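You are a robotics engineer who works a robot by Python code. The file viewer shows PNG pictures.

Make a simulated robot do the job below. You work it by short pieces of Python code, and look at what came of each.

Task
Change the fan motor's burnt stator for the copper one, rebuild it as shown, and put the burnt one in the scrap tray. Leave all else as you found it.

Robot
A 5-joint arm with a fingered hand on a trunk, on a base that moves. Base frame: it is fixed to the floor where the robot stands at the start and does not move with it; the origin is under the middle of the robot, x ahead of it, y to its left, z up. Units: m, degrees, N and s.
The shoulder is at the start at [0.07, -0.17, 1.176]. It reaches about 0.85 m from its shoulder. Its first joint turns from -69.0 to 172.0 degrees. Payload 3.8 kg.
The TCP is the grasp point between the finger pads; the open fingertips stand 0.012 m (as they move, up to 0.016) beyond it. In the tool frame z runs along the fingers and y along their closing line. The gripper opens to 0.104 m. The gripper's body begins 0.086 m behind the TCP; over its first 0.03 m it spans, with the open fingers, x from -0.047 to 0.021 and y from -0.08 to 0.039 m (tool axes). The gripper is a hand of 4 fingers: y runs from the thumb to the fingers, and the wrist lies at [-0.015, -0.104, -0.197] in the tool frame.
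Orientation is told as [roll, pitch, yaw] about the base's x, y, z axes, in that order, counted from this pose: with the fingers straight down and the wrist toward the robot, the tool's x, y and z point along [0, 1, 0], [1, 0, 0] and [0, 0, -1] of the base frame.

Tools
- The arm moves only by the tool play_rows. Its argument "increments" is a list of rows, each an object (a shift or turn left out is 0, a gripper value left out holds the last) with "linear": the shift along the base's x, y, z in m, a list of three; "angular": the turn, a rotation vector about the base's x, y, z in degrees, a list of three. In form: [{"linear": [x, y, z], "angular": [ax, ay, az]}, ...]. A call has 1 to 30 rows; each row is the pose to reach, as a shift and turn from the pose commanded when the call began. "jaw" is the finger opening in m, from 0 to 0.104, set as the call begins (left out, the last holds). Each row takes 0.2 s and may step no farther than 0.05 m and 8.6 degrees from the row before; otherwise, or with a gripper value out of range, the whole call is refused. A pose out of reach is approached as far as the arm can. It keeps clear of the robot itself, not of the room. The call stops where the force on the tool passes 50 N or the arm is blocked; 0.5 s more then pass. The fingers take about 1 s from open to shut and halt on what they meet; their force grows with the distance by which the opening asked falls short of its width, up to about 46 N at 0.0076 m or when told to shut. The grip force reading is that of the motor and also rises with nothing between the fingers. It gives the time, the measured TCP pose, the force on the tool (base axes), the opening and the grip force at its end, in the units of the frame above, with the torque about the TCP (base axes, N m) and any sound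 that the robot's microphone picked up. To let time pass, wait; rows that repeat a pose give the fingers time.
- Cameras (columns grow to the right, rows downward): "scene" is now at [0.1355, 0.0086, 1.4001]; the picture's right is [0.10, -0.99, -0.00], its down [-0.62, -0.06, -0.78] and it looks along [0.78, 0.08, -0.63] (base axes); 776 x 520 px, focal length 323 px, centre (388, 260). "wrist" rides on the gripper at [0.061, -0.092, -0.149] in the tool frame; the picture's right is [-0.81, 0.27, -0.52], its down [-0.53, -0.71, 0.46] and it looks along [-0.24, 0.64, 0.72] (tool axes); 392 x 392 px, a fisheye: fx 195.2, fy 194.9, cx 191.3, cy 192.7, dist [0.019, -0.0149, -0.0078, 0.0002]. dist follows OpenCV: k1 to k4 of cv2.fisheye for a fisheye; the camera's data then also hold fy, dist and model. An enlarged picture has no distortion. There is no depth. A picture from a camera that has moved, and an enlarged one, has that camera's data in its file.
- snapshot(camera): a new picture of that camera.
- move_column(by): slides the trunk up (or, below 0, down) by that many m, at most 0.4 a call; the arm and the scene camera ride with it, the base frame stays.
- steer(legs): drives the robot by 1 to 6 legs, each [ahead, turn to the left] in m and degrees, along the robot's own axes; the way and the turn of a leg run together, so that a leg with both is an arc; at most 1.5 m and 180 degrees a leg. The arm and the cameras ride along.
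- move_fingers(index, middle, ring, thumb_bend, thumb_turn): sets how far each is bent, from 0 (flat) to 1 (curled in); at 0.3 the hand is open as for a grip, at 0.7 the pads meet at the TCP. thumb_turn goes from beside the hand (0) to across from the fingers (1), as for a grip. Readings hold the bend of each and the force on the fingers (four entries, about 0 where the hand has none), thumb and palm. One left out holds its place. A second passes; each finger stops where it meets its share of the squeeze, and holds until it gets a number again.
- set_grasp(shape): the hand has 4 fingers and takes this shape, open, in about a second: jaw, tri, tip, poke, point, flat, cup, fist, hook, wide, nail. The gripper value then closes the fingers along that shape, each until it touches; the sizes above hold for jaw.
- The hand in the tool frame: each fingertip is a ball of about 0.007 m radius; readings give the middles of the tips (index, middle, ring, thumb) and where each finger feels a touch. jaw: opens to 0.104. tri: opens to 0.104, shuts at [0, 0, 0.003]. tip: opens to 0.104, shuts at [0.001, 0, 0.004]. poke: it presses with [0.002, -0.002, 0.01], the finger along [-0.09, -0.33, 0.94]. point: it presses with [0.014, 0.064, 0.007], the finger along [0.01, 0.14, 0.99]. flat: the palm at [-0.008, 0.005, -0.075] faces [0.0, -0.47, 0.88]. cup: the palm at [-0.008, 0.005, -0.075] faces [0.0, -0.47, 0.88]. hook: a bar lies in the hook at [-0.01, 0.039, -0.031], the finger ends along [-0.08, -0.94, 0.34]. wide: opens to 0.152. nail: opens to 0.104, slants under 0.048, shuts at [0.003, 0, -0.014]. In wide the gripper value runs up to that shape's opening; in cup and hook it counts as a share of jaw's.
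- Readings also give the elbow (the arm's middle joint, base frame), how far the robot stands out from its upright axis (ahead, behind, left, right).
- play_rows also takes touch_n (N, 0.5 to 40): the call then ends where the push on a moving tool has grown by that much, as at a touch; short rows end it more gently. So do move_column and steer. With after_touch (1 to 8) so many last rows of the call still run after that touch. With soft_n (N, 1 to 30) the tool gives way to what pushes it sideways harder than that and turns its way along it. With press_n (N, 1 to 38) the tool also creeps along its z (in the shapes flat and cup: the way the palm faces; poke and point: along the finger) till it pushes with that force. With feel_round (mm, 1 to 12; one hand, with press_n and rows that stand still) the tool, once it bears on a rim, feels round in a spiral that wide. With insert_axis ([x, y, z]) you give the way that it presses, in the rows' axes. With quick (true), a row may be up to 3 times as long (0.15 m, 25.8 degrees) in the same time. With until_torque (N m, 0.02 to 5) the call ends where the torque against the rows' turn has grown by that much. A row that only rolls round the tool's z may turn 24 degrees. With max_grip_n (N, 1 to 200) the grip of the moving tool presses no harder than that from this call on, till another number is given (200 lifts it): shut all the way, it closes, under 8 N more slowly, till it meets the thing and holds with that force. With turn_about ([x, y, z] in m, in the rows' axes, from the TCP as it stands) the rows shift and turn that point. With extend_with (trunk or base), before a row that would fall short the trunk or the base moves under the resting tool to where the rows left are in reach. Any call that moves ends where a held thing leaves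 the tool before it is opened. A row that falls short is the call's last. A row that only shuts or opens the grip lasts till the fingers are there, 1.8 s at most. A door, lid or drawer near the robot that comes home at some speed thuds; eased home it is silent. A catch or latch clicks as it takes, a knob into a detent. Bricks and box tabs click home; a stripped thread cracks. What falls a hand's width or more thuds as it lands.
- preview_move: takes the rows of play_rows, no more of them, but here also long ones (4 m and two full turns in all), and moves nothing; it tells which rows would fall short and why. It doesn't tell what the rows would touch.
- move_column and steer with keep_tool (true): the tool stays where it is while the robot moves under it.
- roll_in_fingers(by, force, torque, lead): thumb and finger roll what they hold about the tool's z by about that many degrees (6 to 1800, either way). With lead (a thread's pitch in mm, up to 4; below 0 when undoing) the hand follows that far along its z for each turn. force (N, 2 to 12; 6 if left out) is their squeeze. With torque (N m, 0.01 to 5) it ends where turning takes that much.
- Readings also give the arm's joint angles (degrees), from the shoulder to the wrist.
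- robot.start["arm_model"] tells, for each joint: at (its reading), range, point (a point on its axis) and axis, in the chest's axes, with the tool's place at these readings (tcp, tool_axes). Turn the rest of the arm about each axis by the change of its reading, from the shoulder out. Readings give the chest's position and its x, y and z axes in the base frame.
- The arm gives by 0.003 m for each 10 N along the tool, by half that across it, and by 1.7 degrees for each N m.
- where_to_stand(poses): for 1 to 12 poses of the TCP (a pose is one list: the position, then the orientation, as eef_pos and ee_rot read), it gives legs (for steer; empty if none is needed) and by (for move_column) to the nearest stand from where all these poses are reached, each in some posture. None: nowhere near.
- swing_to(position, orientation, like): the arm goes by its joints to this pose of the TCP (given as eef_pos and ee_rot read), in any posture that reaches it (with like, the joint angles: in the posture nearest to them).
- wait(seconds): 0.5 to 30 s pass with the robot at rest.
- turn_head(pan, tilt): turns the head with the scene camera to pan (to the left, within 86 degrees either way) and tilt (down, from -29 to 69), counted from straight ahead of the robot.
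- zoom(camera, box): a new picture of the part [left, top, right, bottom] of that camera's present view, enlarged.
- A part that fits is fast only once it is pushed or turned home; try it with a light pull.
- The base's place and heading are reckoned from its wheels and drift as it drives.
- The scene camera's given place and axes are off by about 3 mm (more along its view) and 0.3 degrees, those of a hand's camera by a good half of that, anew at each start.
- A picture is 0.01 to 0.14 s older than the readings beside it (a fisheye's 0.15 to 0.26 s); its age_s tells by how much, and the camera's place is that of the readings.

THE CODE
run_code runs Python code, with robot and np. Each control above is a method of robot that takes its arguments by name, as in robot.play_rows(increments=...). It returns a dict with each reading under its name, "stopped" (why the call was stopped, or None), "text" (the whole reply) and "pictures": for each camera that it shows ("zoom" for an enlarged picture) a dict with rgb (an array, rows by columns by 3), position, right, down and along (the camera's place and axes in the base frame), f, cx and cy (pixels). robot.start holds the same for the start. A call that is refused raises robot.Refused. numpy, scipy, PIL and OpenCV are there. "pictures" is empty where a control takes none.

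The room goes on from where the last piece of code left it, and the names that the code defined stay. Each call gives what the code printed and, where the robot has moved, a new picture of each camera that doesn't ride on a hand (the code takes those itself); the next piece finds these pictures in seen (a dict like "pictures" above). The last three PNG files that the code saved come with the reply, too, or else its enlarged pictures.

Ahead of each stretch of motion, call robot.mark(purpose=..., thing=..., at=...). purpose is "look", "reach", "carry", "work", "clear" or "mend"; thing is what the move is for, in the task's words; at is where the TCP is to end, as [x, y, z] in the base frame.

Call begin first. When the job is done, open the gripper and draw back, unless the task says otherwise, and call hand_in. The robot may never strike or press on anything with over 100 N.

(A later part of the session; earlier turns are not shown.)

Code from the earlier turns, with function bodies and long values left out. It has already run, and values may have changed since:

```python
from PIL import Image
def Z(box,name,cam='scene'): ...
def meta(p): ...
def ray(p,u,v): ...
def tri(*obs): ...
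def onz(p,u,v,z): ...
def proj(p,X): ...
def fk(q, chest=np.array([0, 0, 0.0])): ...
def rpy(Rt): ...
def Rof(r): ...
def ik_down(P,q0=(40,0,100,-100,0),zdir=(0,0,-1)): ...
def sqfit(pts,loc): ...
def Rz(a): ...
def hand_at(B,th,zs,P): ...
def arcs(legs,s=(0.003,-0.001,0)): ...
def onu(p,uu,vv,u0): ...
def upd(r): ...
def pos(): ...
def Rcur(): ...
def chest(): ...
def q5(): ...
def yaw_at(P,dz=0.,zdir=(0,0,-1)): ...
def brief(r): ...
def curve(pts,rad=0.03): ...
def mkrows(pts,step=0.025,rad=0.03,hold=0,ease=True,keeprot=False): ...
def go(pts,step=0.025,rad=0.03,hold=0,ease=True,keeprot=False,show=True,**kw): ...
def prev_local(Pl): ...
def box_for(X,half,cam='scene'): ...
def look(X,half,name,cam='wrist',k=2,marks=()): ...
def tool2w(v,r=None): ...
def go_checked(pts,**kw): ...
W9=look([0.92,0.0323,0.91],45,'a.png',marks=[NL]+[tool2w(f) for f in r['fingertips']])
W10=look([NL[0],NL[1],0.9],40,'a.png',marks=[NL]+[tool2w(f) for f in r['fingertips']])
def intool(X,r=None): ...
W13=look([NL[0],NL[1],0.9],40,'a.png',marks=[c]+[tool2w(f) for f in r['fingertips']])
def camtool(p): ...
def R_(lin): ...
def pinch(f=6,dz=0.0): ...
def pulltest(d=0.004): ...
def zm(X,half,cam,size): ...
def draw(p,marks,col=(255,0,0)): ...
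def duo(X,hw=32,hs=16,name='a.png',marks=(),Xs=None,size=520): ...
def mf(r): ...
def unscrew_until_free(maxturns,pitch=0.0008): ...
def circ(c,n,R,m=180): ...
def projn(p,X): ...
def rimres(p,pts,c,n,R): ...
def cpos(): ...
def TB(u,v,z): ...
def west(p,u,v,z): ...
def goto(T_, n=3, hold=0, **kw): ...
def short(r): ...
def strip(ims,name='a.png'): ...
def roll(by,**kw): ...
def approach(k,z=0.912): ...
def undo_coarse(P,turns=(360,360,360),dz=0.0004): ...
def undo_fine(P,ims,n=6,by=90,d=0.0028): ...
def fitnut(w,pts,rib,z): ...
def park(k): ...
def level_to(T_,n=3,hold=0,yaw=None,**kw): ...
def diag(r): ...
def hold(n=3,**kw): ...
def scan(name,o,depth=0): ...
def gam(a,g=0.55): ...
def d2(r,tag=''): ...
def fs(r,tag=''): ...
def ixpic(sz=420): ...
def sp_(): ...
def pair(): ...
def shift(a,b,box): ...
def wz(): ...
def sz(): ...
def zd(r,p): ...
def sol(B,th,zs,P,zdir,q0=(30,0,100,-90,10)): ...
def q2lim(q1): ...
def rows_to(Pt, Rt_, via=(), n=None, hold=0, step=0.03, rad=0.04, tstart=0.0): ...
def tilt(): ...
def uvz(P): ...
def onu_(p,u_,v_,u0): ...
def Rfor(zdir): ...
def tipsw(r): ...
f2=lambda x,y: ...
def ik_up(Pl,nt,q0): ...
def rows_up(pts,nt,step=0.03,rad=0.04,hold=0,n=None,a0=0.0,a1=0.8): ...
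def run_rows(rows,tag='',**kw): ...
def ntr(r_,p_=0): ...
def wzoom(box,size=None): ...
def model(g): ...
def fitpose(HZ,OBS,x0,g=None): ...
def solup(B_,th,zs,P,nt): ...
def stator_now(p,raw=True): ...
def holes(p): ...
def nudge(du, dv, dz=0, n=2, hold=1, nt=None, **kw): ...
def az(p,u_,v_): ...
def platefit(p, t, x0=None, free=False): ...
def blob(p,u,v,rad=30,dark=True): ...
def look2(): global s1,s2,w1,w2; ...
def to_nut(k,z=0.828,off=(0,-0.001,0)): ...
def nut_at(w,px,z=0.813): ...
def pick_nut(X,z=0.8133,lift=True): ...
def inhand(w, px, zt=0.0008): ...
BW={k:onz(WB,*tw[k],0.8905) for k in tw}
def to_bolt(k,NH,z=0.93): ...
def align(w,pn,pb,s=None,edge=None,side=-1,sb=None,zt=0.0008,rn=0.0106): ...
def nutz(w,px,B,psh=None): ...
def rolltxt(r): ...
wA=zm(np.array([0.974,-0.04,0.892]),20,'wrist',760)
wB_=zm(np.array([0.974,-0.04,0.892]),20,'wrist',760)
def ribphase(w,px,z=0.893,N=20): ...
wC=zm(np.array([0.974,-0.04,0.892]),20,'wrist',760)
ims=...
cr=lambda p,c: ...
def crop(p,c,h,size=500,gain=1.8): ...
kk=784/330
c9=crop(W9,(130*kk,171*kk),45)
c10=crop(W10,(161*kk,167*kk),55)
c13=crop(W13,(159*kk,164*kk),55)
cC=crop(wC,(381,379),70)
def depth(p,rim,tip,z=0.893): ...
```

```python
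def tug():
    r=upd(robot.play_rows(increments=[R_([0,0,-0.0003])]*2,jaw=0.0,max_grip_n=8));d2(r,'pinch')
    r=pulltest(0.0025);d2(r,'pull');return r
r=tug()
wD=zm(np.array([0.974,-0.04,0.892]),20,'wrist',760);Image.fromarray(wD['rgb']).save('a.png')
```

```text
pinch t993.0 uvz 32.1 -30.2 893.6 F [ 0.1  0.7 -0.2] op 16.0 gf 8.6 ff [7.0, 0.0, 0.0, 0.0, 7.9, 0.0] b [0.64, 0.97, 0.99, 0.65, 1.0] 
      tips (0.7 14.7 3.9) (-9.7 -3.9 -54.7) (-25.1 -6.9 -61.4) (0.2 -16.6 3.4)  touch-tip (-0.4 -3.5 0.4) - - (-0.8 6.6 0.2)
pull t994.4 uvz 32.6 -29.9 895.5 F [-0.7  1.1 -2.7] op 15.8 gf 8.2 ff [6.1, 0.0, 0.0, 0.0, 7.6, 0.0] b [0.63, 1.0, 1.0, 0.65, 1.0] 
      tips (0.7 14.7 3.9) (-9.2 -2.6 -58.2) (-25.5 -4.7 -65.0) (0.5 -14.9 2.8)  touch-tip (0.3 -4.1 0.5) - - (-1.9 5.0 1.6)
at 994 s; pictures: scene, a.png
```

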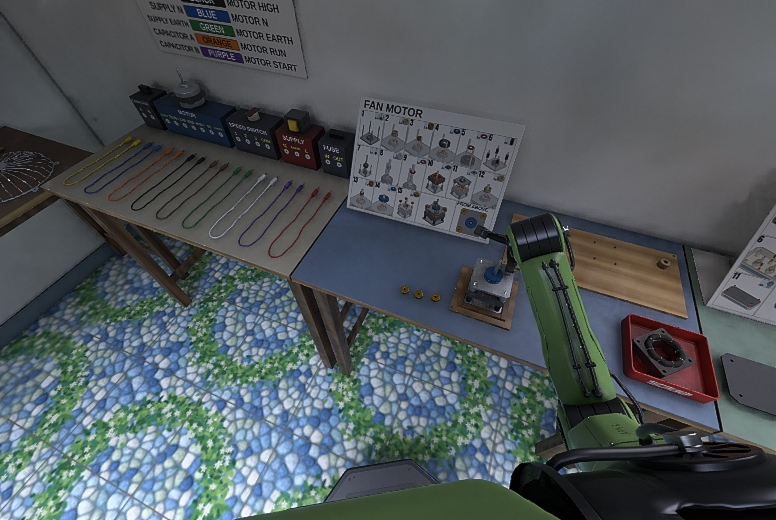

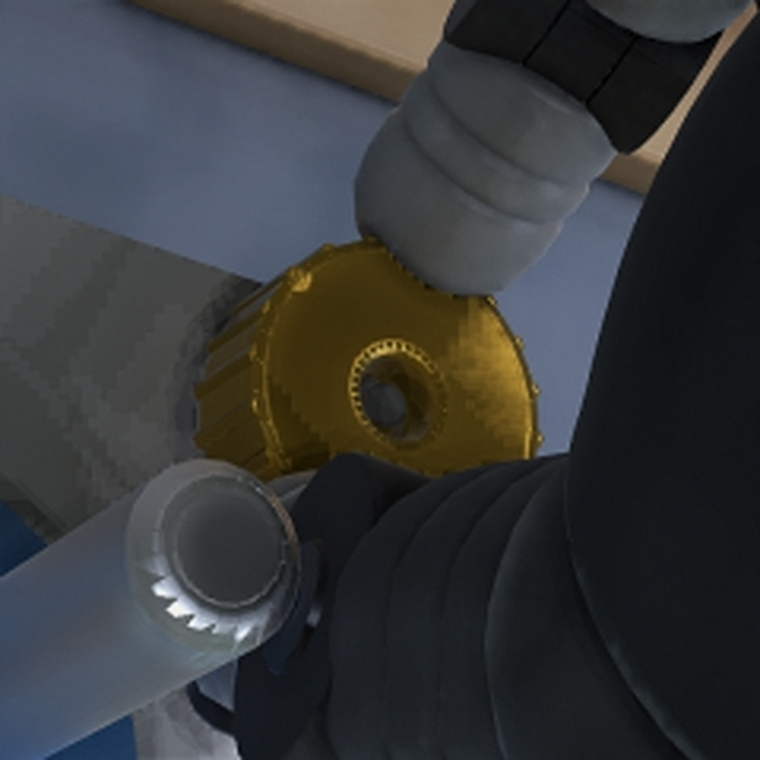

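```python
def letgo():
    p=pos();robot.mark(purpose='clear',thing='brass thumb nut',at=[p[0],p[1],p[2]+0.012])
    r=upd(robot.play_rows(increments=[R_([0,0,0]),R_([0,0,0.003]),R_([0,0,0.012])],jaw=0.034));return r
r=letgo();d2(r,'let go')
w,s=to_nut('FL',off=(-0.0005,-0.002,0))
```

```text
let go t996.2 uvz 33.3 -30.0 908.8 F [ 0.3 -0.6 -0.8] op 36.2 gf 0.1 ff [0.0, 0.0, 0.1, 0.1, 0.0, 0.1] b [0.57, 0.93, 0.95, 0.55, 1.0] 
      tips (-0.4 24.2 4.5) (-9.7 -4.4 -46.9) (-25.7 -7.0 -55.8) (0.6 -25.1 2.1)  touch-tip - - - -
over nut t1000.2 uvz -53.7 107.1 827.7 F [-0.2 -0.2  0.1] op 36.2 gf 0.0 ff [0.0, 0.1, 0.0, 0.0, 0.0, 0.0] b [0.57, 0.93, 0.95, 0.55, 1.0] 
      tips (-0.4 24.2 4.5) (-9.7 -4.4 -46.9) (-25.7 -7.0 -55.8) (0.6 -25.1 2.1)  touch-tip - - - -
[-0.1, 0.1, 15.0]
at 1000 s; pictures: scene, a.png
```

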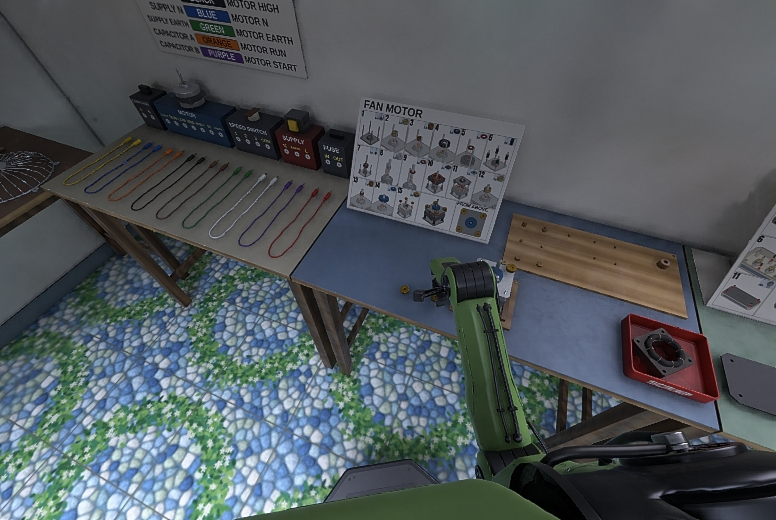

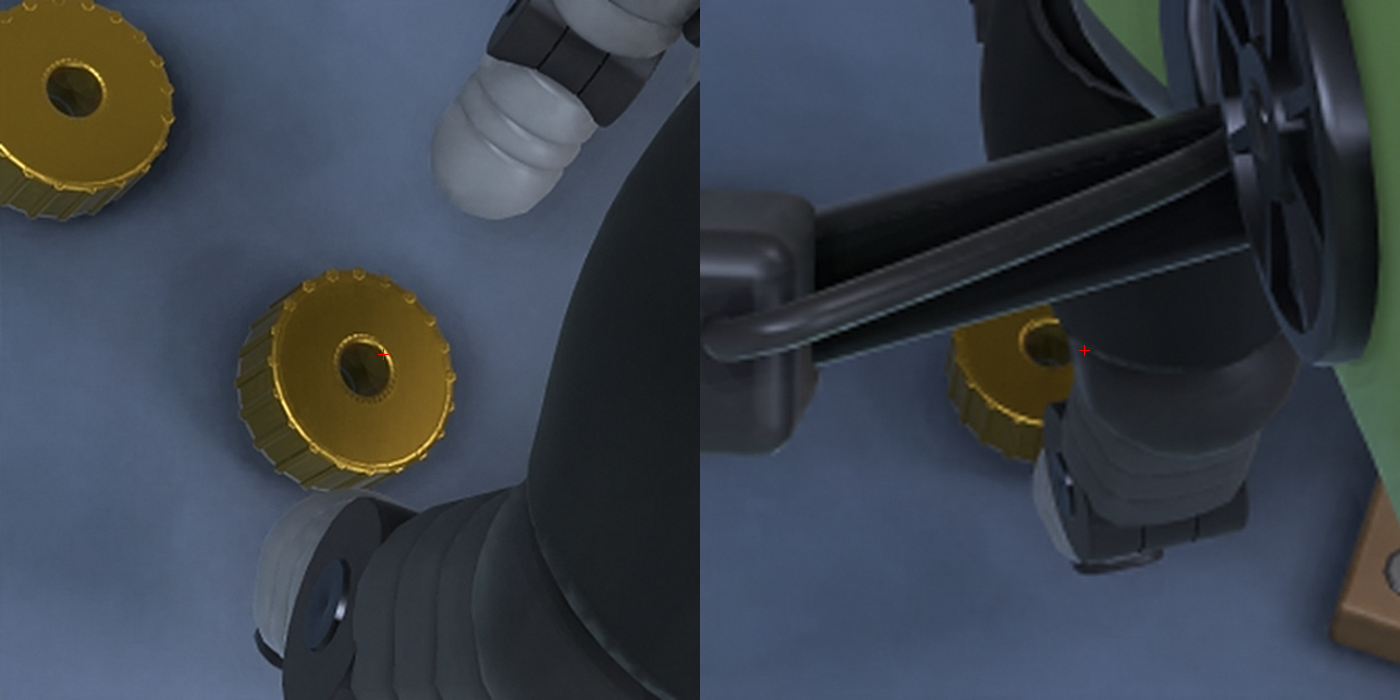

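```python
X=nut_at(w,(365,368))
r=pick_nut(X+[-0.0005,0,0])
w,s=duo(pos(),hw=30,hs=14,size=700)
```

```text
nut [0.9145 0.1112 0.813 ] cam tcp [0.9147 0.1096 0.8283] cpos [0.9147 0.1104 0.8276] in tool mm [ 1.6  0.3 15.3]
down t1001.1 uvz -54.7 109.5 813.3 F [0.  0.  0.3] op 36.2 gf 0.0 ff [0.0, 0.0, 0.0, 0.0, 0.1, 0.1] b [0.57, 0.93, 0.95, 0.55, 1.0] 
      tips (-0.4 24.2 4.5) (-9.7 -4.4 -46.9) (-25.7 -7.0 -55.8) (0.6 -25.1 2.1)  touch-tip - - - -
pinch t1003.0 uvz -54.7 109.4 813.6 F [0.2 0.  0.3] op 15.1 gf 6.1 ff [5.3, 0.1, 0.0, 0.0, 5.3, 0.0] b [0.65, 0.97, 0.99, 0.63, 1.0] 
      tips (1.1 13.3 4.0) (-8.1 -3.1 -53.2) (-25.4 -7.2 -60.2) (0.3 -16.1 3.1)  touch-tip (-0.9 -5.4 0.2) - - (-0.4 4.9 -0.3)
at 1003 s; pictures: scene, a.png
```

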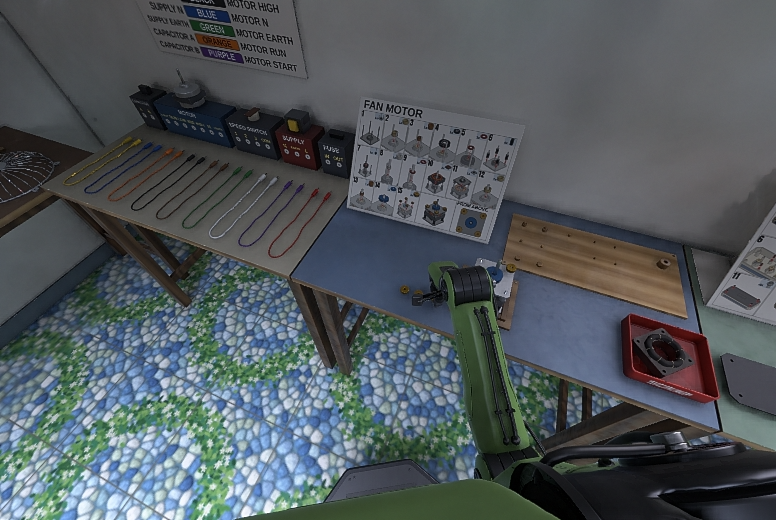

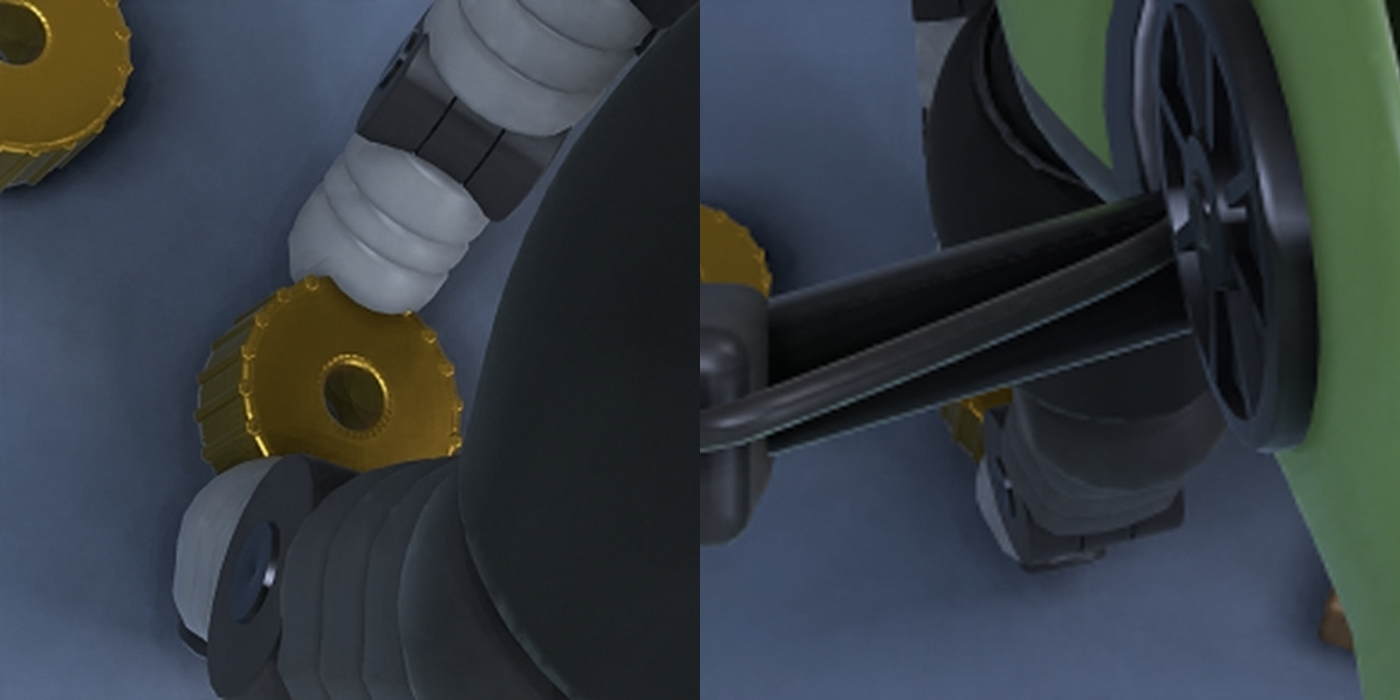

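```python
NH=inhand(w,(357,396));print(NH*1e3)
def to_bolt(k,NH,z=0.927,zt=0.972,off=(0,0,0)):
    B=BW[k]+off;R=Rof(yaw_at(B+[0,0,0.02])[0]);T=B-R@NH;T[2]=z;p0=cpos()
    robot.mark(purpose='carry',thing='brass thumb nut',at=[T[0],T[1],0.897])
    T=T+pos()-p0
    r=go_checked([[p0[0],p0[1],zt],[T[0],T[1],zt],T],step=0.03,rad=0.03,hold=3,show=False);d2(r,'over bolt');print(r['ee_rot'],T,cpos())
    return duo(pos()-[0,0,0.018],hw=40,hs=16,size=760)
w,s=to_bolt('FL',NH,zt=0.95,off=(0,0.001,0))
```

```text
[-0.6656 -5.1046  0.8   ]
over bolt t1006.2 uvz 36.2 37.0 924.5 F [ 0.2  0.  -0.6] op 15.1 gf 5.5 ff [5.2, 0.0, 0.1, 0.0, 5.0, 0.0] b [0.65, 1.0, 1.0, 0.63, 1.0] 
      tips (1.1 13.3 4.0) (-8.3 -1.5 -58.9) (-25.4 -4.1 -66.0) (0.3 -16.1 3.1)  touch-tip (-1.3 -5.1 0.0) - - (-0.3 4.5 -0.4)
[0.0, 0.0, -8.6] [0.9892 0.0259 0.9264] [0.9911 0.0253 0.9246]
at 1006 s; pictures: scene, a.png
```

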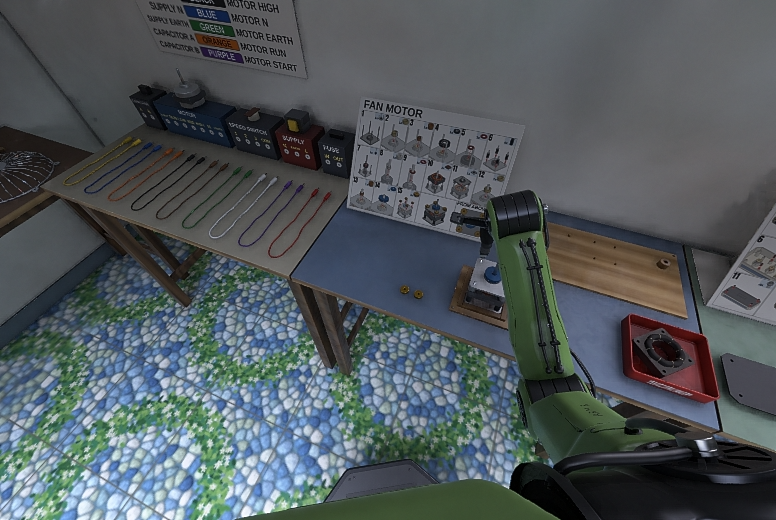

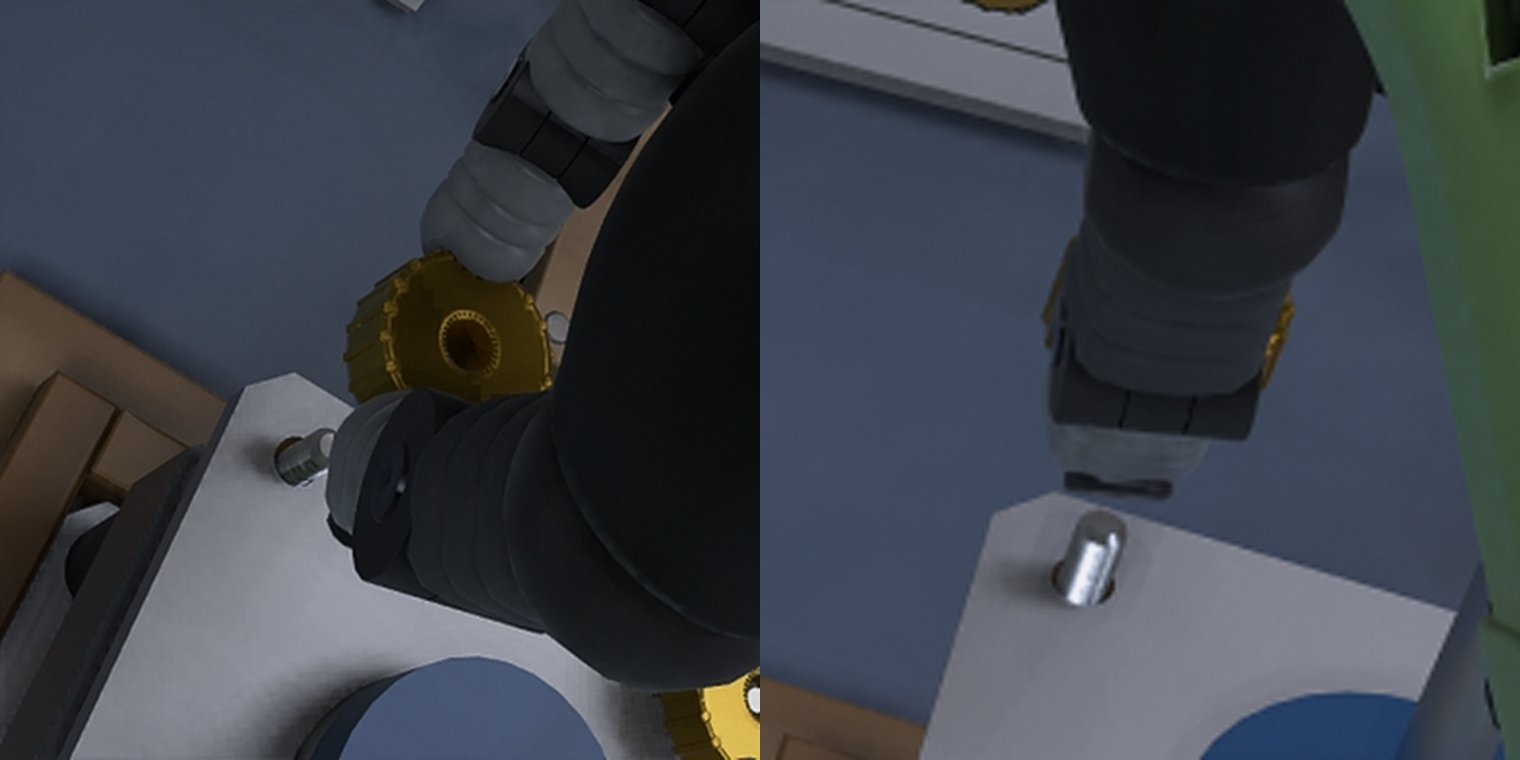

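```python
dd=align(w,(470,343),(329,445),s,(1294,315),-1,[(1104,524),(1087,578)])
print('left edge check',(np.radians(az(s,1043,318)-az(s,1294,315))*0.497*1e3))
w0,s0=w,s;B=onz(w,329,445,0.8905);REF0=[onz(w,245,386,0.8815),onz(w,295,373,0.8815)]
T=cpos()+dd;T[2]=0.9055
r=goto(T,n=3,hold=2);d2(r,'low');print(T,cpos(),r['ee_rot'])
w,s=duo(pos()-[0,0,0.012],hw=40,hs=16,size=760)
```

```text
in hand [-0.1 -5.1  0.8] wrist: bolt-nut xy mm [-1.95 -0.71] bolt [0.9848 0.0245 0.8905]
  across wrist view -1.86 along -0.92 view dir [ 0.72 -0.69]
  across scene view -1.28 (wrist says -1.15) view dir [ 0.97 -0.23]
  best [-1.88 -0.82]
left edge check 21.10193946701881
low t1007.3 uvz 33.3 34.6 906.6 F [ 0.4  0.3 -0.2] op 15.1 gf 5.8 ff [5.2, 0.1, 0.0, 0.0, 5.0, 0.0] b [0.65, 1.0, 1.0, 0.63, 1.0] 
      tips (1.1 13.3 4.0) (-8.3 -1.5 -58.9) (-25.4 -4.1 -66.0) (0.3 -16.1 3.1)  touch-tip (-0.7 -5.7 -0.1) - - (-0.1 4.9 -0.2)
[0.9892 0.0245 0.9055] [0.9873 0.0242 0.9071] [-0.2, 0.1, -8.0]
at 1007 s; pictures: scene, a.png
```

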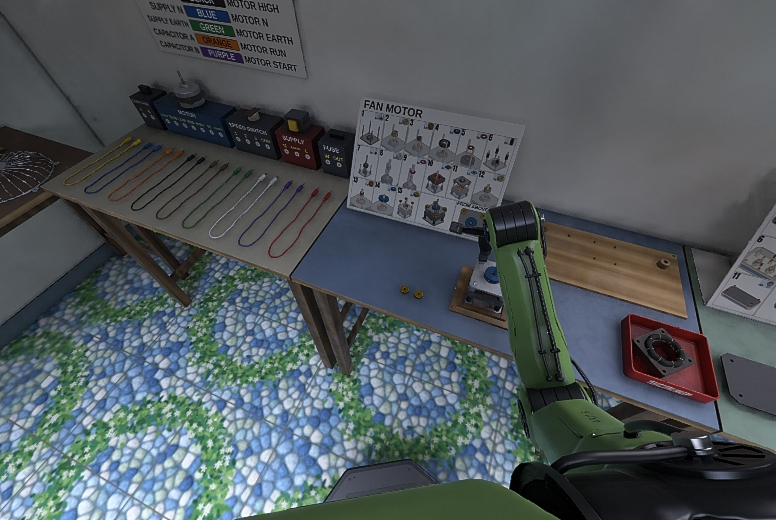

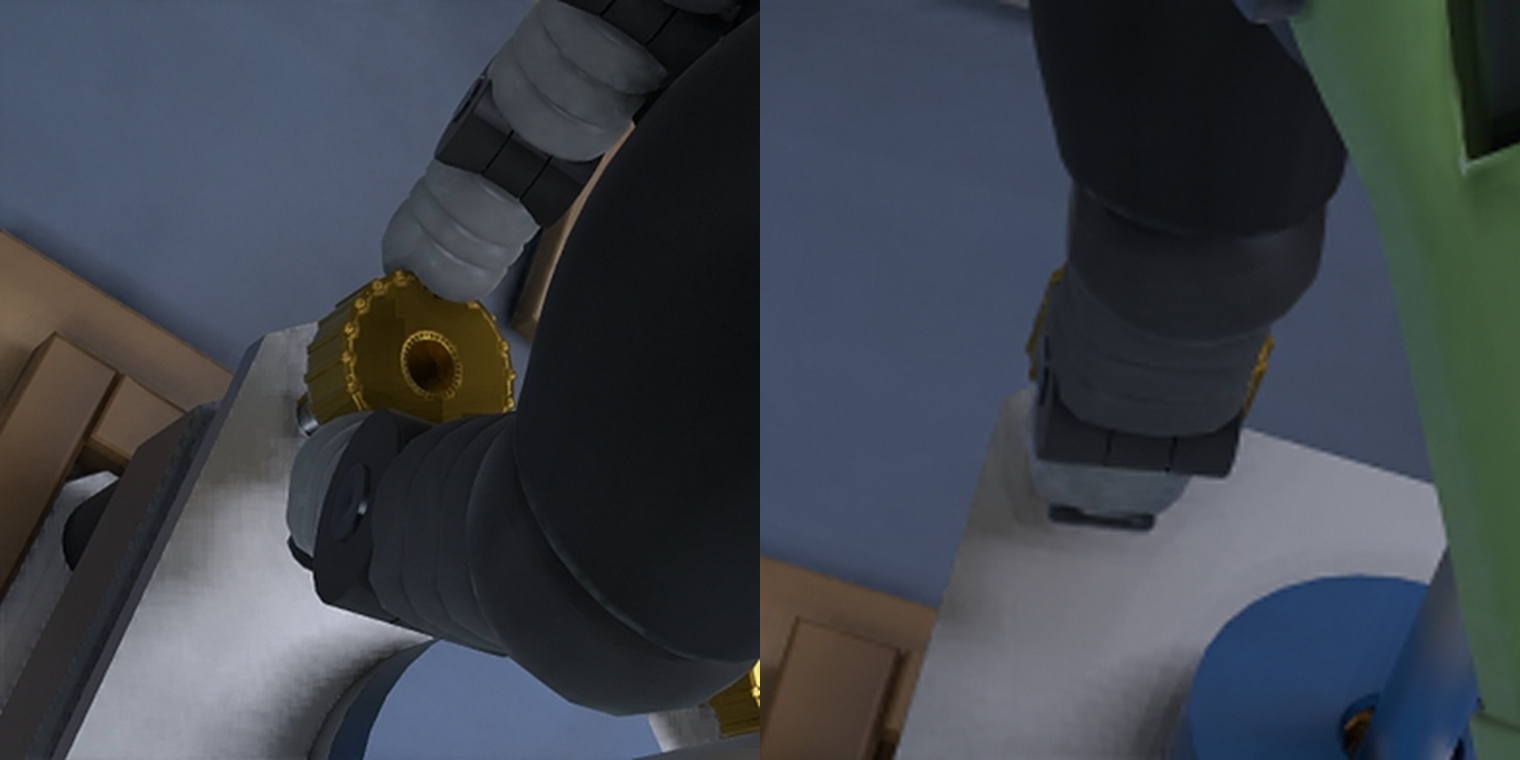

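```python
a,e=camtool(w);N=a+Rof(e)@inhand(w,(431,363));print('in hand',inhand(w,(431,363))*1e3)
c=onz(w,263,336,0.8815)-REF0[0];print(c*1e3)
print('bolt-nut raw',(B-N)[:2]*1e3,' by corner',(B+c-N)[:2]*1e3)
D=np.linalg.norm((N-s['position'])[:2])
ab=np.mean([az(s0,1104,524),az(s0,1087,578)]);cor=az(s,1003,402)-az(s0,992,516)
print('scene across',np.radians(ab+cor-(az(s,1273,342)+az(s,1028,350))/2)*D*1e3,cor)
```

```text
in hand [-0.0023 -5.0291  0.8   ]
[-1.0291  0.7239  0.    ]
bolt-nut raw [ 2.2847 -0.3152]  by corner [1.2556 0.4087]
scene across 0.7717519590185002 -0.0034397018332139595
at 1007 s; pictures: none, as the robot has not moved
```

```python
def set_on(d,z=0.8925):
    n=int(round((cpos()[2]-z)/0.0015))
    rows=[R_([d[0],d[1],-0.0015*i]) for i in range(1,n+1)]
    r=upd(robot.play_rows(increments=rows,touch_n=1.3));d2(r,'down');print(cpos(),r.get('sound'));return r
r=set_on([0.0011,0.0004])
w,s=duo(pos()-[0,0,0.006],hw=30,hs=14,size=760)
```

```text
down t1009.3 uvz 35.4 35.3 898.5 F [-0.1  0.8 -0.6] op 15.1 gf 5.9 ff [5.1, 0.1, 0.0, 0.1, 5.3, 0.0] b [0.64, 1.0, 1.0, 0.63, 1.0] stopped in row 8: the force on the tool changed by as much as was asked; the commanded pose now lies on the row's line, as far along as the tool got
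      tips (-0.1 13.8 4.1) (-8.3 -1.5 -58.9) (-25.4 -4.1 -66.0) (1.3 -17.1 3.9)  touch-tip (-0.2 -5.5 -0.3) - - (0.0 6.5 -1.1)
[0.9891 0.0245 0.8982] None
at 1009 s; pictures: scene, a.png
```

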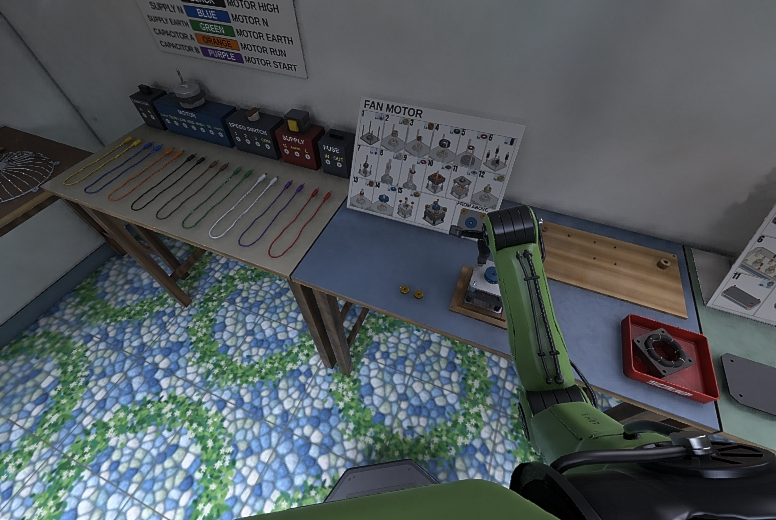

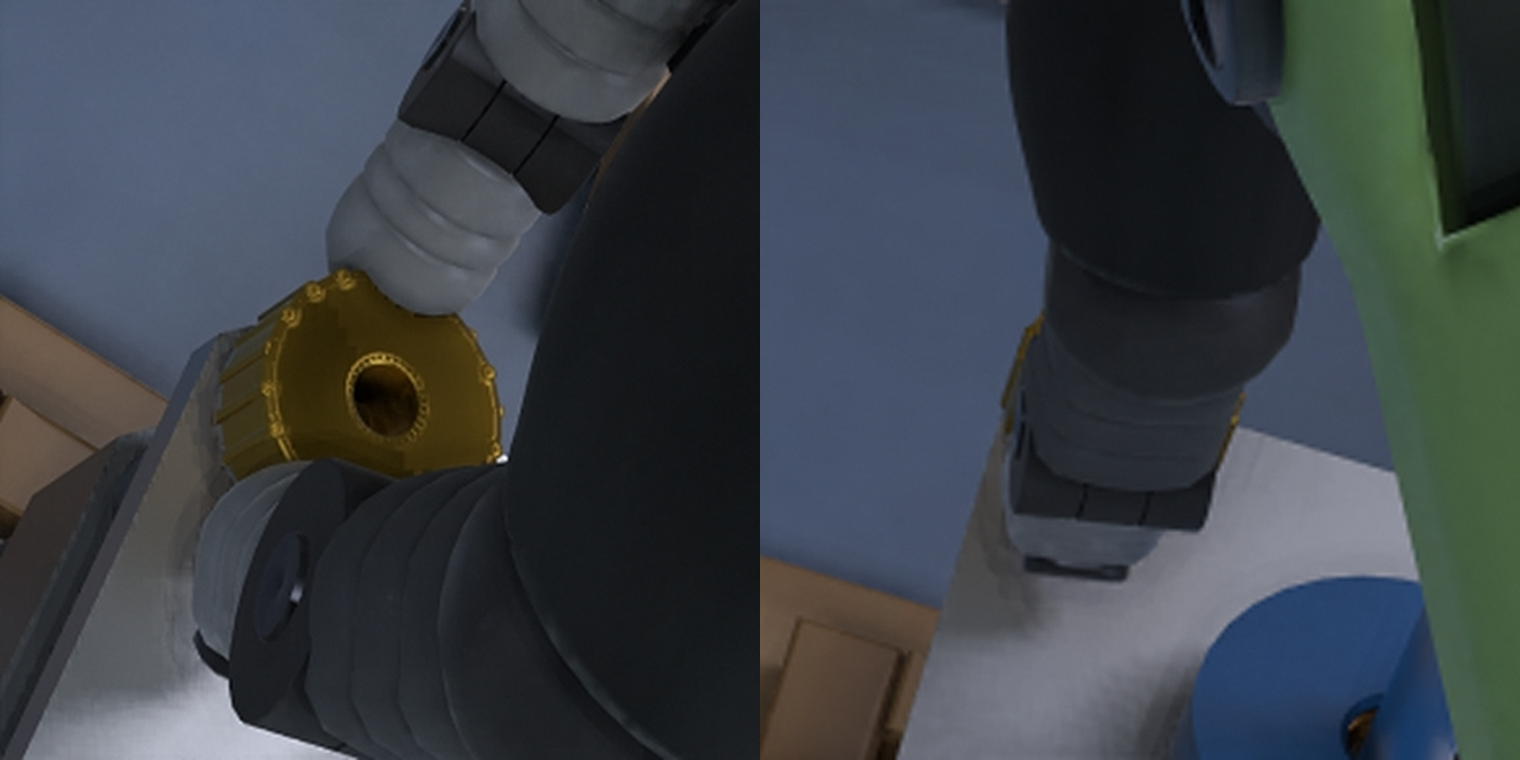

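```python
def nutz2(w,px,B,c):
    Bc=B+c*[1,1,0];o,d=ray(w,*px);t=((Bc-o)[:2]@d[:2])/(d[:2]@d[:2]);X=o+t*d
    a,e=camtool(w)
    print('nut top z %.4f'%X[2],'off axis %.2f'%(np.linalg.norm((X-Bc)[:2])*1e3),'in tool',(Rof(e).T@(X-a)*1e3).round(1),'ref',(c*1e3).round(1))
nutz2(w,(388,398),B,onz(w,193,352,0.8815)-REF0[0]);print(inhand(w,(388,398))*1e3)
robot.mark(purpose='work',thing='brass thumb nut',at=[0.989,0.0245,0.894])
r=upd(robot.play_rows(increments=[R_([0,0,-0.001]),R_([0,0,-0.002]),R_([0,0,-0.002]),R_([0,0,-0.002])]));d2(r,'bear');print(cpos())
w,s=duo(pos()-[0,0,0.006],hw=30,hs=14,size=760)
```

```text
nut top z 0.9008 off axis 0.15 in tool [ 1.6 -6.9 -2.1] ref [-2.7  2.4  0. ]
[ 0.423  -5.2365  0.8   ]
bear t1010.2 uvz 33.7 35.9 896.3 F [0.1 1.8 1.6] op 15.0 gf 6.0 ff [5.5, 0.0, 0.1, 0.1, 5.6, 0.1] b [0.64, 1.0, 1.0, 0.63, 1.0] 
      tips (-0.1 13.8 4.1) (-8.3 -1.5 -58.9) (-25.4 -4.1 -66.0) (-0.1 -17.5 3.0)  touch-tip (-0.6 -5.7 -0.1) - - (0.8 6.5 0.1)
[0.9883 0.0244 0.8969]
at 1010 s; pictures: scene, a.png
```

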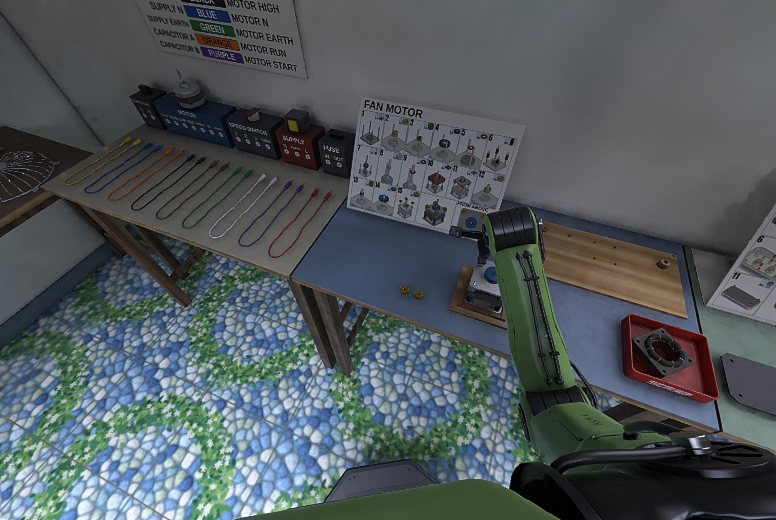

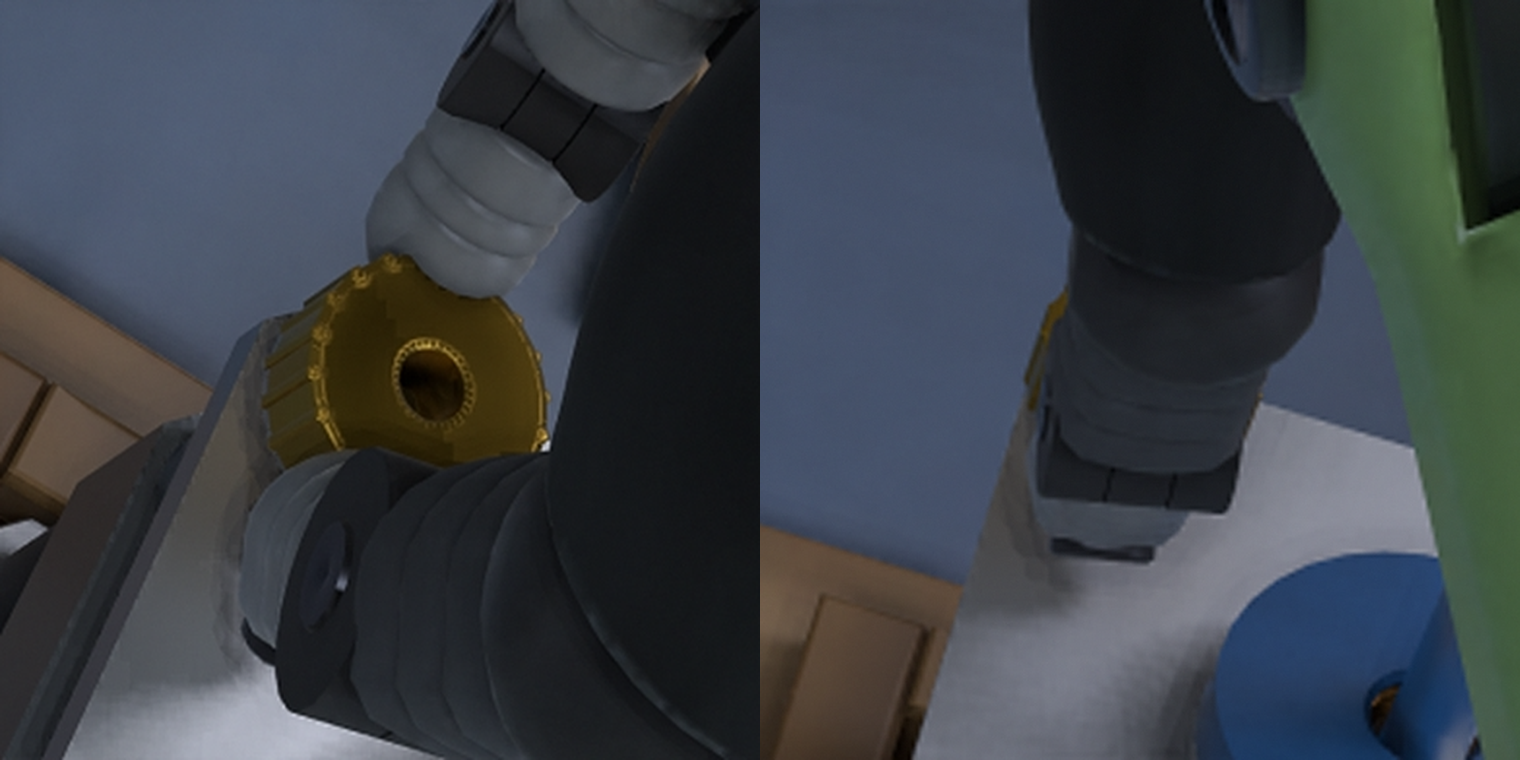

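```python
r=upd(robot.play_rows(increments=[R_([0,0.0006,0])]));d2(r,'ease')
r=roll(180,force=5);d2(r,'roll');print(cpos())
w,s=duo(np.array([0.986,0.0245,0.892]),hw=24,hs=14,size=760)
```

```text
ease t1010.5 uvz 33.7 36.0 896.3 F [0.5 1.5 1.6] op 15.0 gf 6.0 ff [5.8, 0.0, 0.1, 0.0, 5.3, 0.0] b [0.64, 1.0, 1.0, 0.63, 1.0] 
      tips (-0.1 13.8 4.1) (-8.3 -1.5 -58.9) (-25.4 -4.1 -66.0) (-0.1 -17.5 3.0)  touch-tip (-0.3 -5.9 0.4) - - (0.4 6.5 -0.7)
roll None 177.0 5 [0.9877, 0.0254, 0.8962] [0.1, -0.2, -0.7] 0.0214 []
roll t1021.3 uvz 33.6 35.9 896.2 F [ 0.1 -0.2 -0.7] op 21.4 gf 0.0 ff [0.0, 0.0, 0.0, 0.0, 0.1, 0.1] b [0.62, 0.96, 0.98, 0.63, 1.0] 
      tips (4.9 16.9 3.5) (-7.2 -2.8 -52.2) (-24.9 -6.2 -58.8) (-5.7 -19.9 2.6)  touch-tip - - - -
[0.9879 0.0252 0.8962]
at 1021 s; pictures: scene, a.png
```

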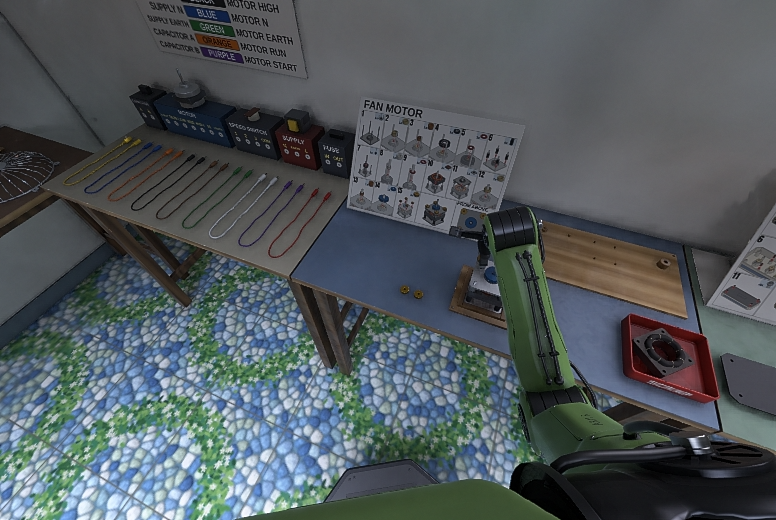

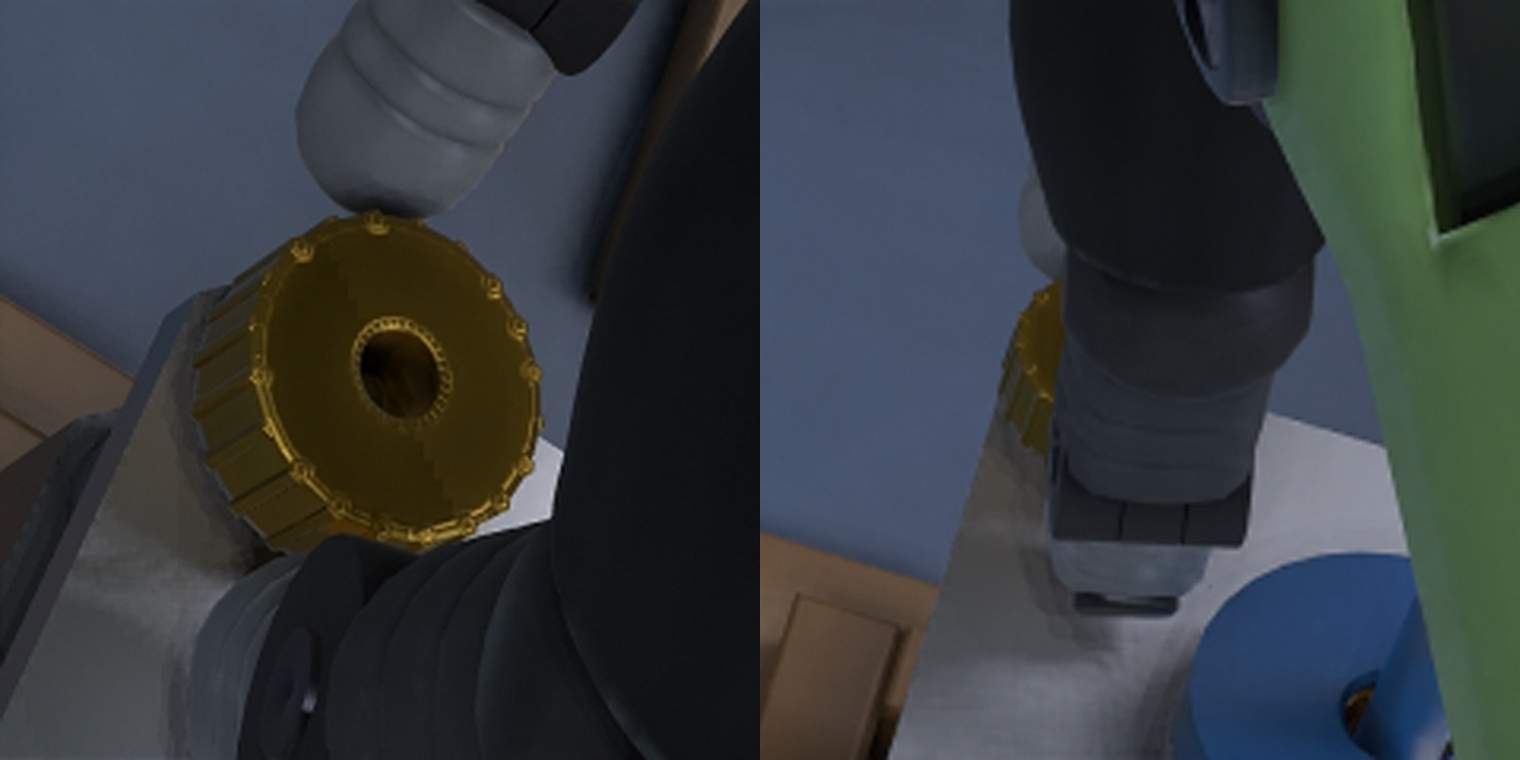

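```python
print(inhand(w,(401,374),0.0012)*1e3)
r=upd(robot.play_rows(increments=[R_([0,0,-0.002])]));d2(r,'lower');print(cpos())
r=roll(470,force=6);d2(r,'roll');print(cpos())
w1_=zm(np.array([0.986,0.0245,0.892]),20,'wrist',760)
Image.fromarray(np.clip(w1_['rgb']*1.6,0,255).astype(np.uint8)).save('a.png')
```

```text
[-0.4404 -4.3085  1.2   ]
lower t1022.5 uvz 32.6 36.6 894.2 F [-0.9  0.   0. ] op 22.1 gf 0.2 ff [0.1, 0.1, 0.1, 0.0, 0.0, 0.0] b [0.6, 0.93, 0.95, 0.61, 1.0] 
      tips (-0.1 18.9 3.7) (-9.6 -3.5 -48.1) (-24.6 -7.1 -55.1) (-0.1 -19.7 3.1)  touch-tip - - - -
[0.9875 0.0261 0.8943]
roll None 474.0 11 [0.9865, 0.0259, 0.8942] [-0.7, -0.2, 0.0] 0.0214 []
roll t1047.0 uvz 32.3 36.2 894.2 F [0.3 0.7 0. ] op 21.4 gf 0.0 ff [0.0, 0.1, 0.0, 0.1, 0.0, 0.0] b [0.62, 0.95, 0.98, 0.64, 1.0] 
      tips (7.2 17.1 3.8) (-9.0 -3.9 -50.3) (-24.6 -6.2 -59.8) (-6.6 -19.1 3.4)  touch-tip - - - -
[0.9872 0.0257 0.8943]
at 1047 s; pictures: scene, a.png
```

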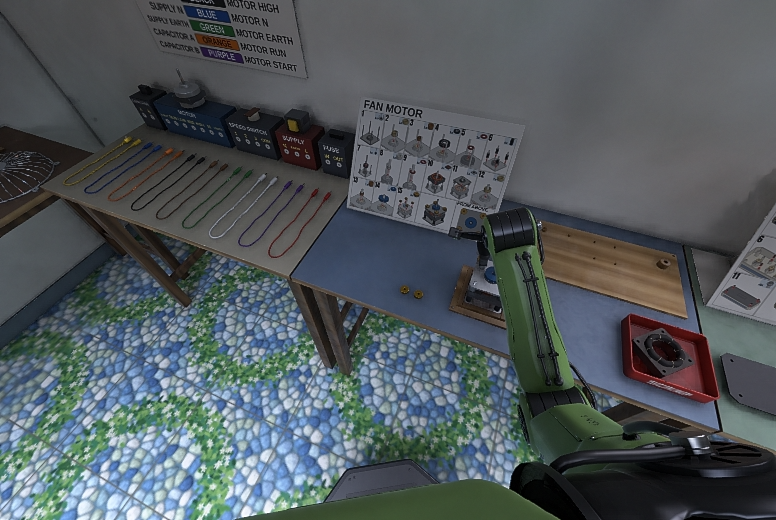

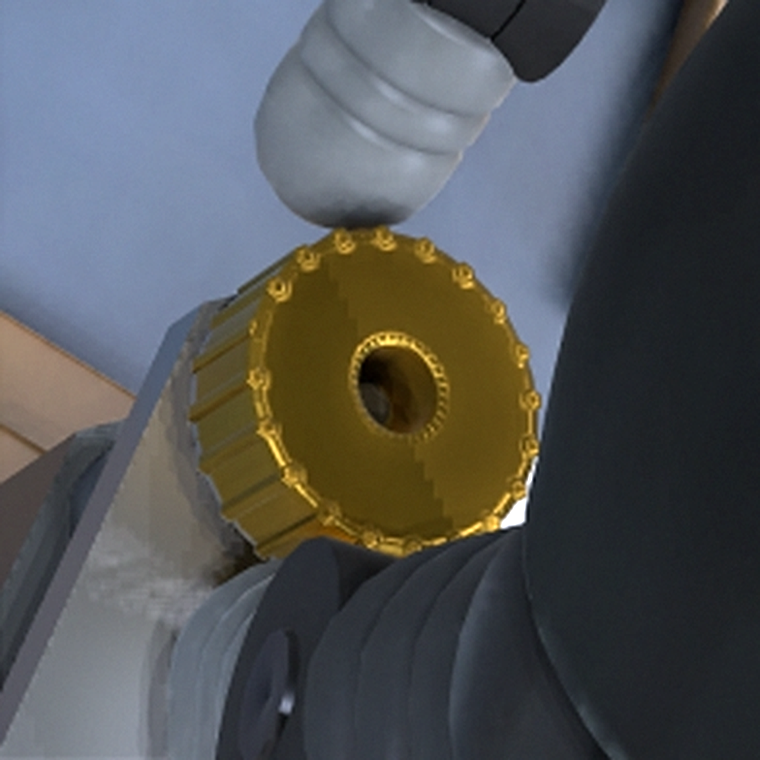

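```python
print(depth(w1_,(399,387),(369,402)),inhand(w1_,(399,387),0.0005)*1e3)
r=roll(480,force=6);d2(r,'roll');print(cpos())
def nutlook(P,name='a.png'):
    p=zm(np.array(P),20,'wrist',760)
    return p
w2_=nutlook([0.986,0.0245,0.892]);c2=crop(w2_,(392,390),70,760,2.0)
Image.fromarray(np.hstack([np.clip(w2_['rgb']*1.6,0,255).astype(np.uint8),c2['rgb']])).save('a.png')
```

```text
(np.float64(3.72), np.float64(0.17)) [-1.9201 -3.2003  0.5   ]
roll None 481.0 11 [0.9866, 0.026, 0.8943] [0.5, -0.3, -0.1] 0.0222 []
roll t1071.8 uvz 32.4 36.3 894.3 F [-1.2  0.3  0.2] op 22.2 gf 0.0 ff [0.1, 0.0, 0.1, 0.1, 0.0, 0.1] b [0.61, 0.95, 0.97, 0.64, 1.0] 
      tips (4.8 18.1 3.4) (-8.2 -3.3 -49.7) (-25.2 -6.3 -58.7) (-6.6 -19.1 3.4)  touch-tip - - - -
[0.9873 0.0257 0.8944]
at 1072 s; pictures: scene, a.png
```

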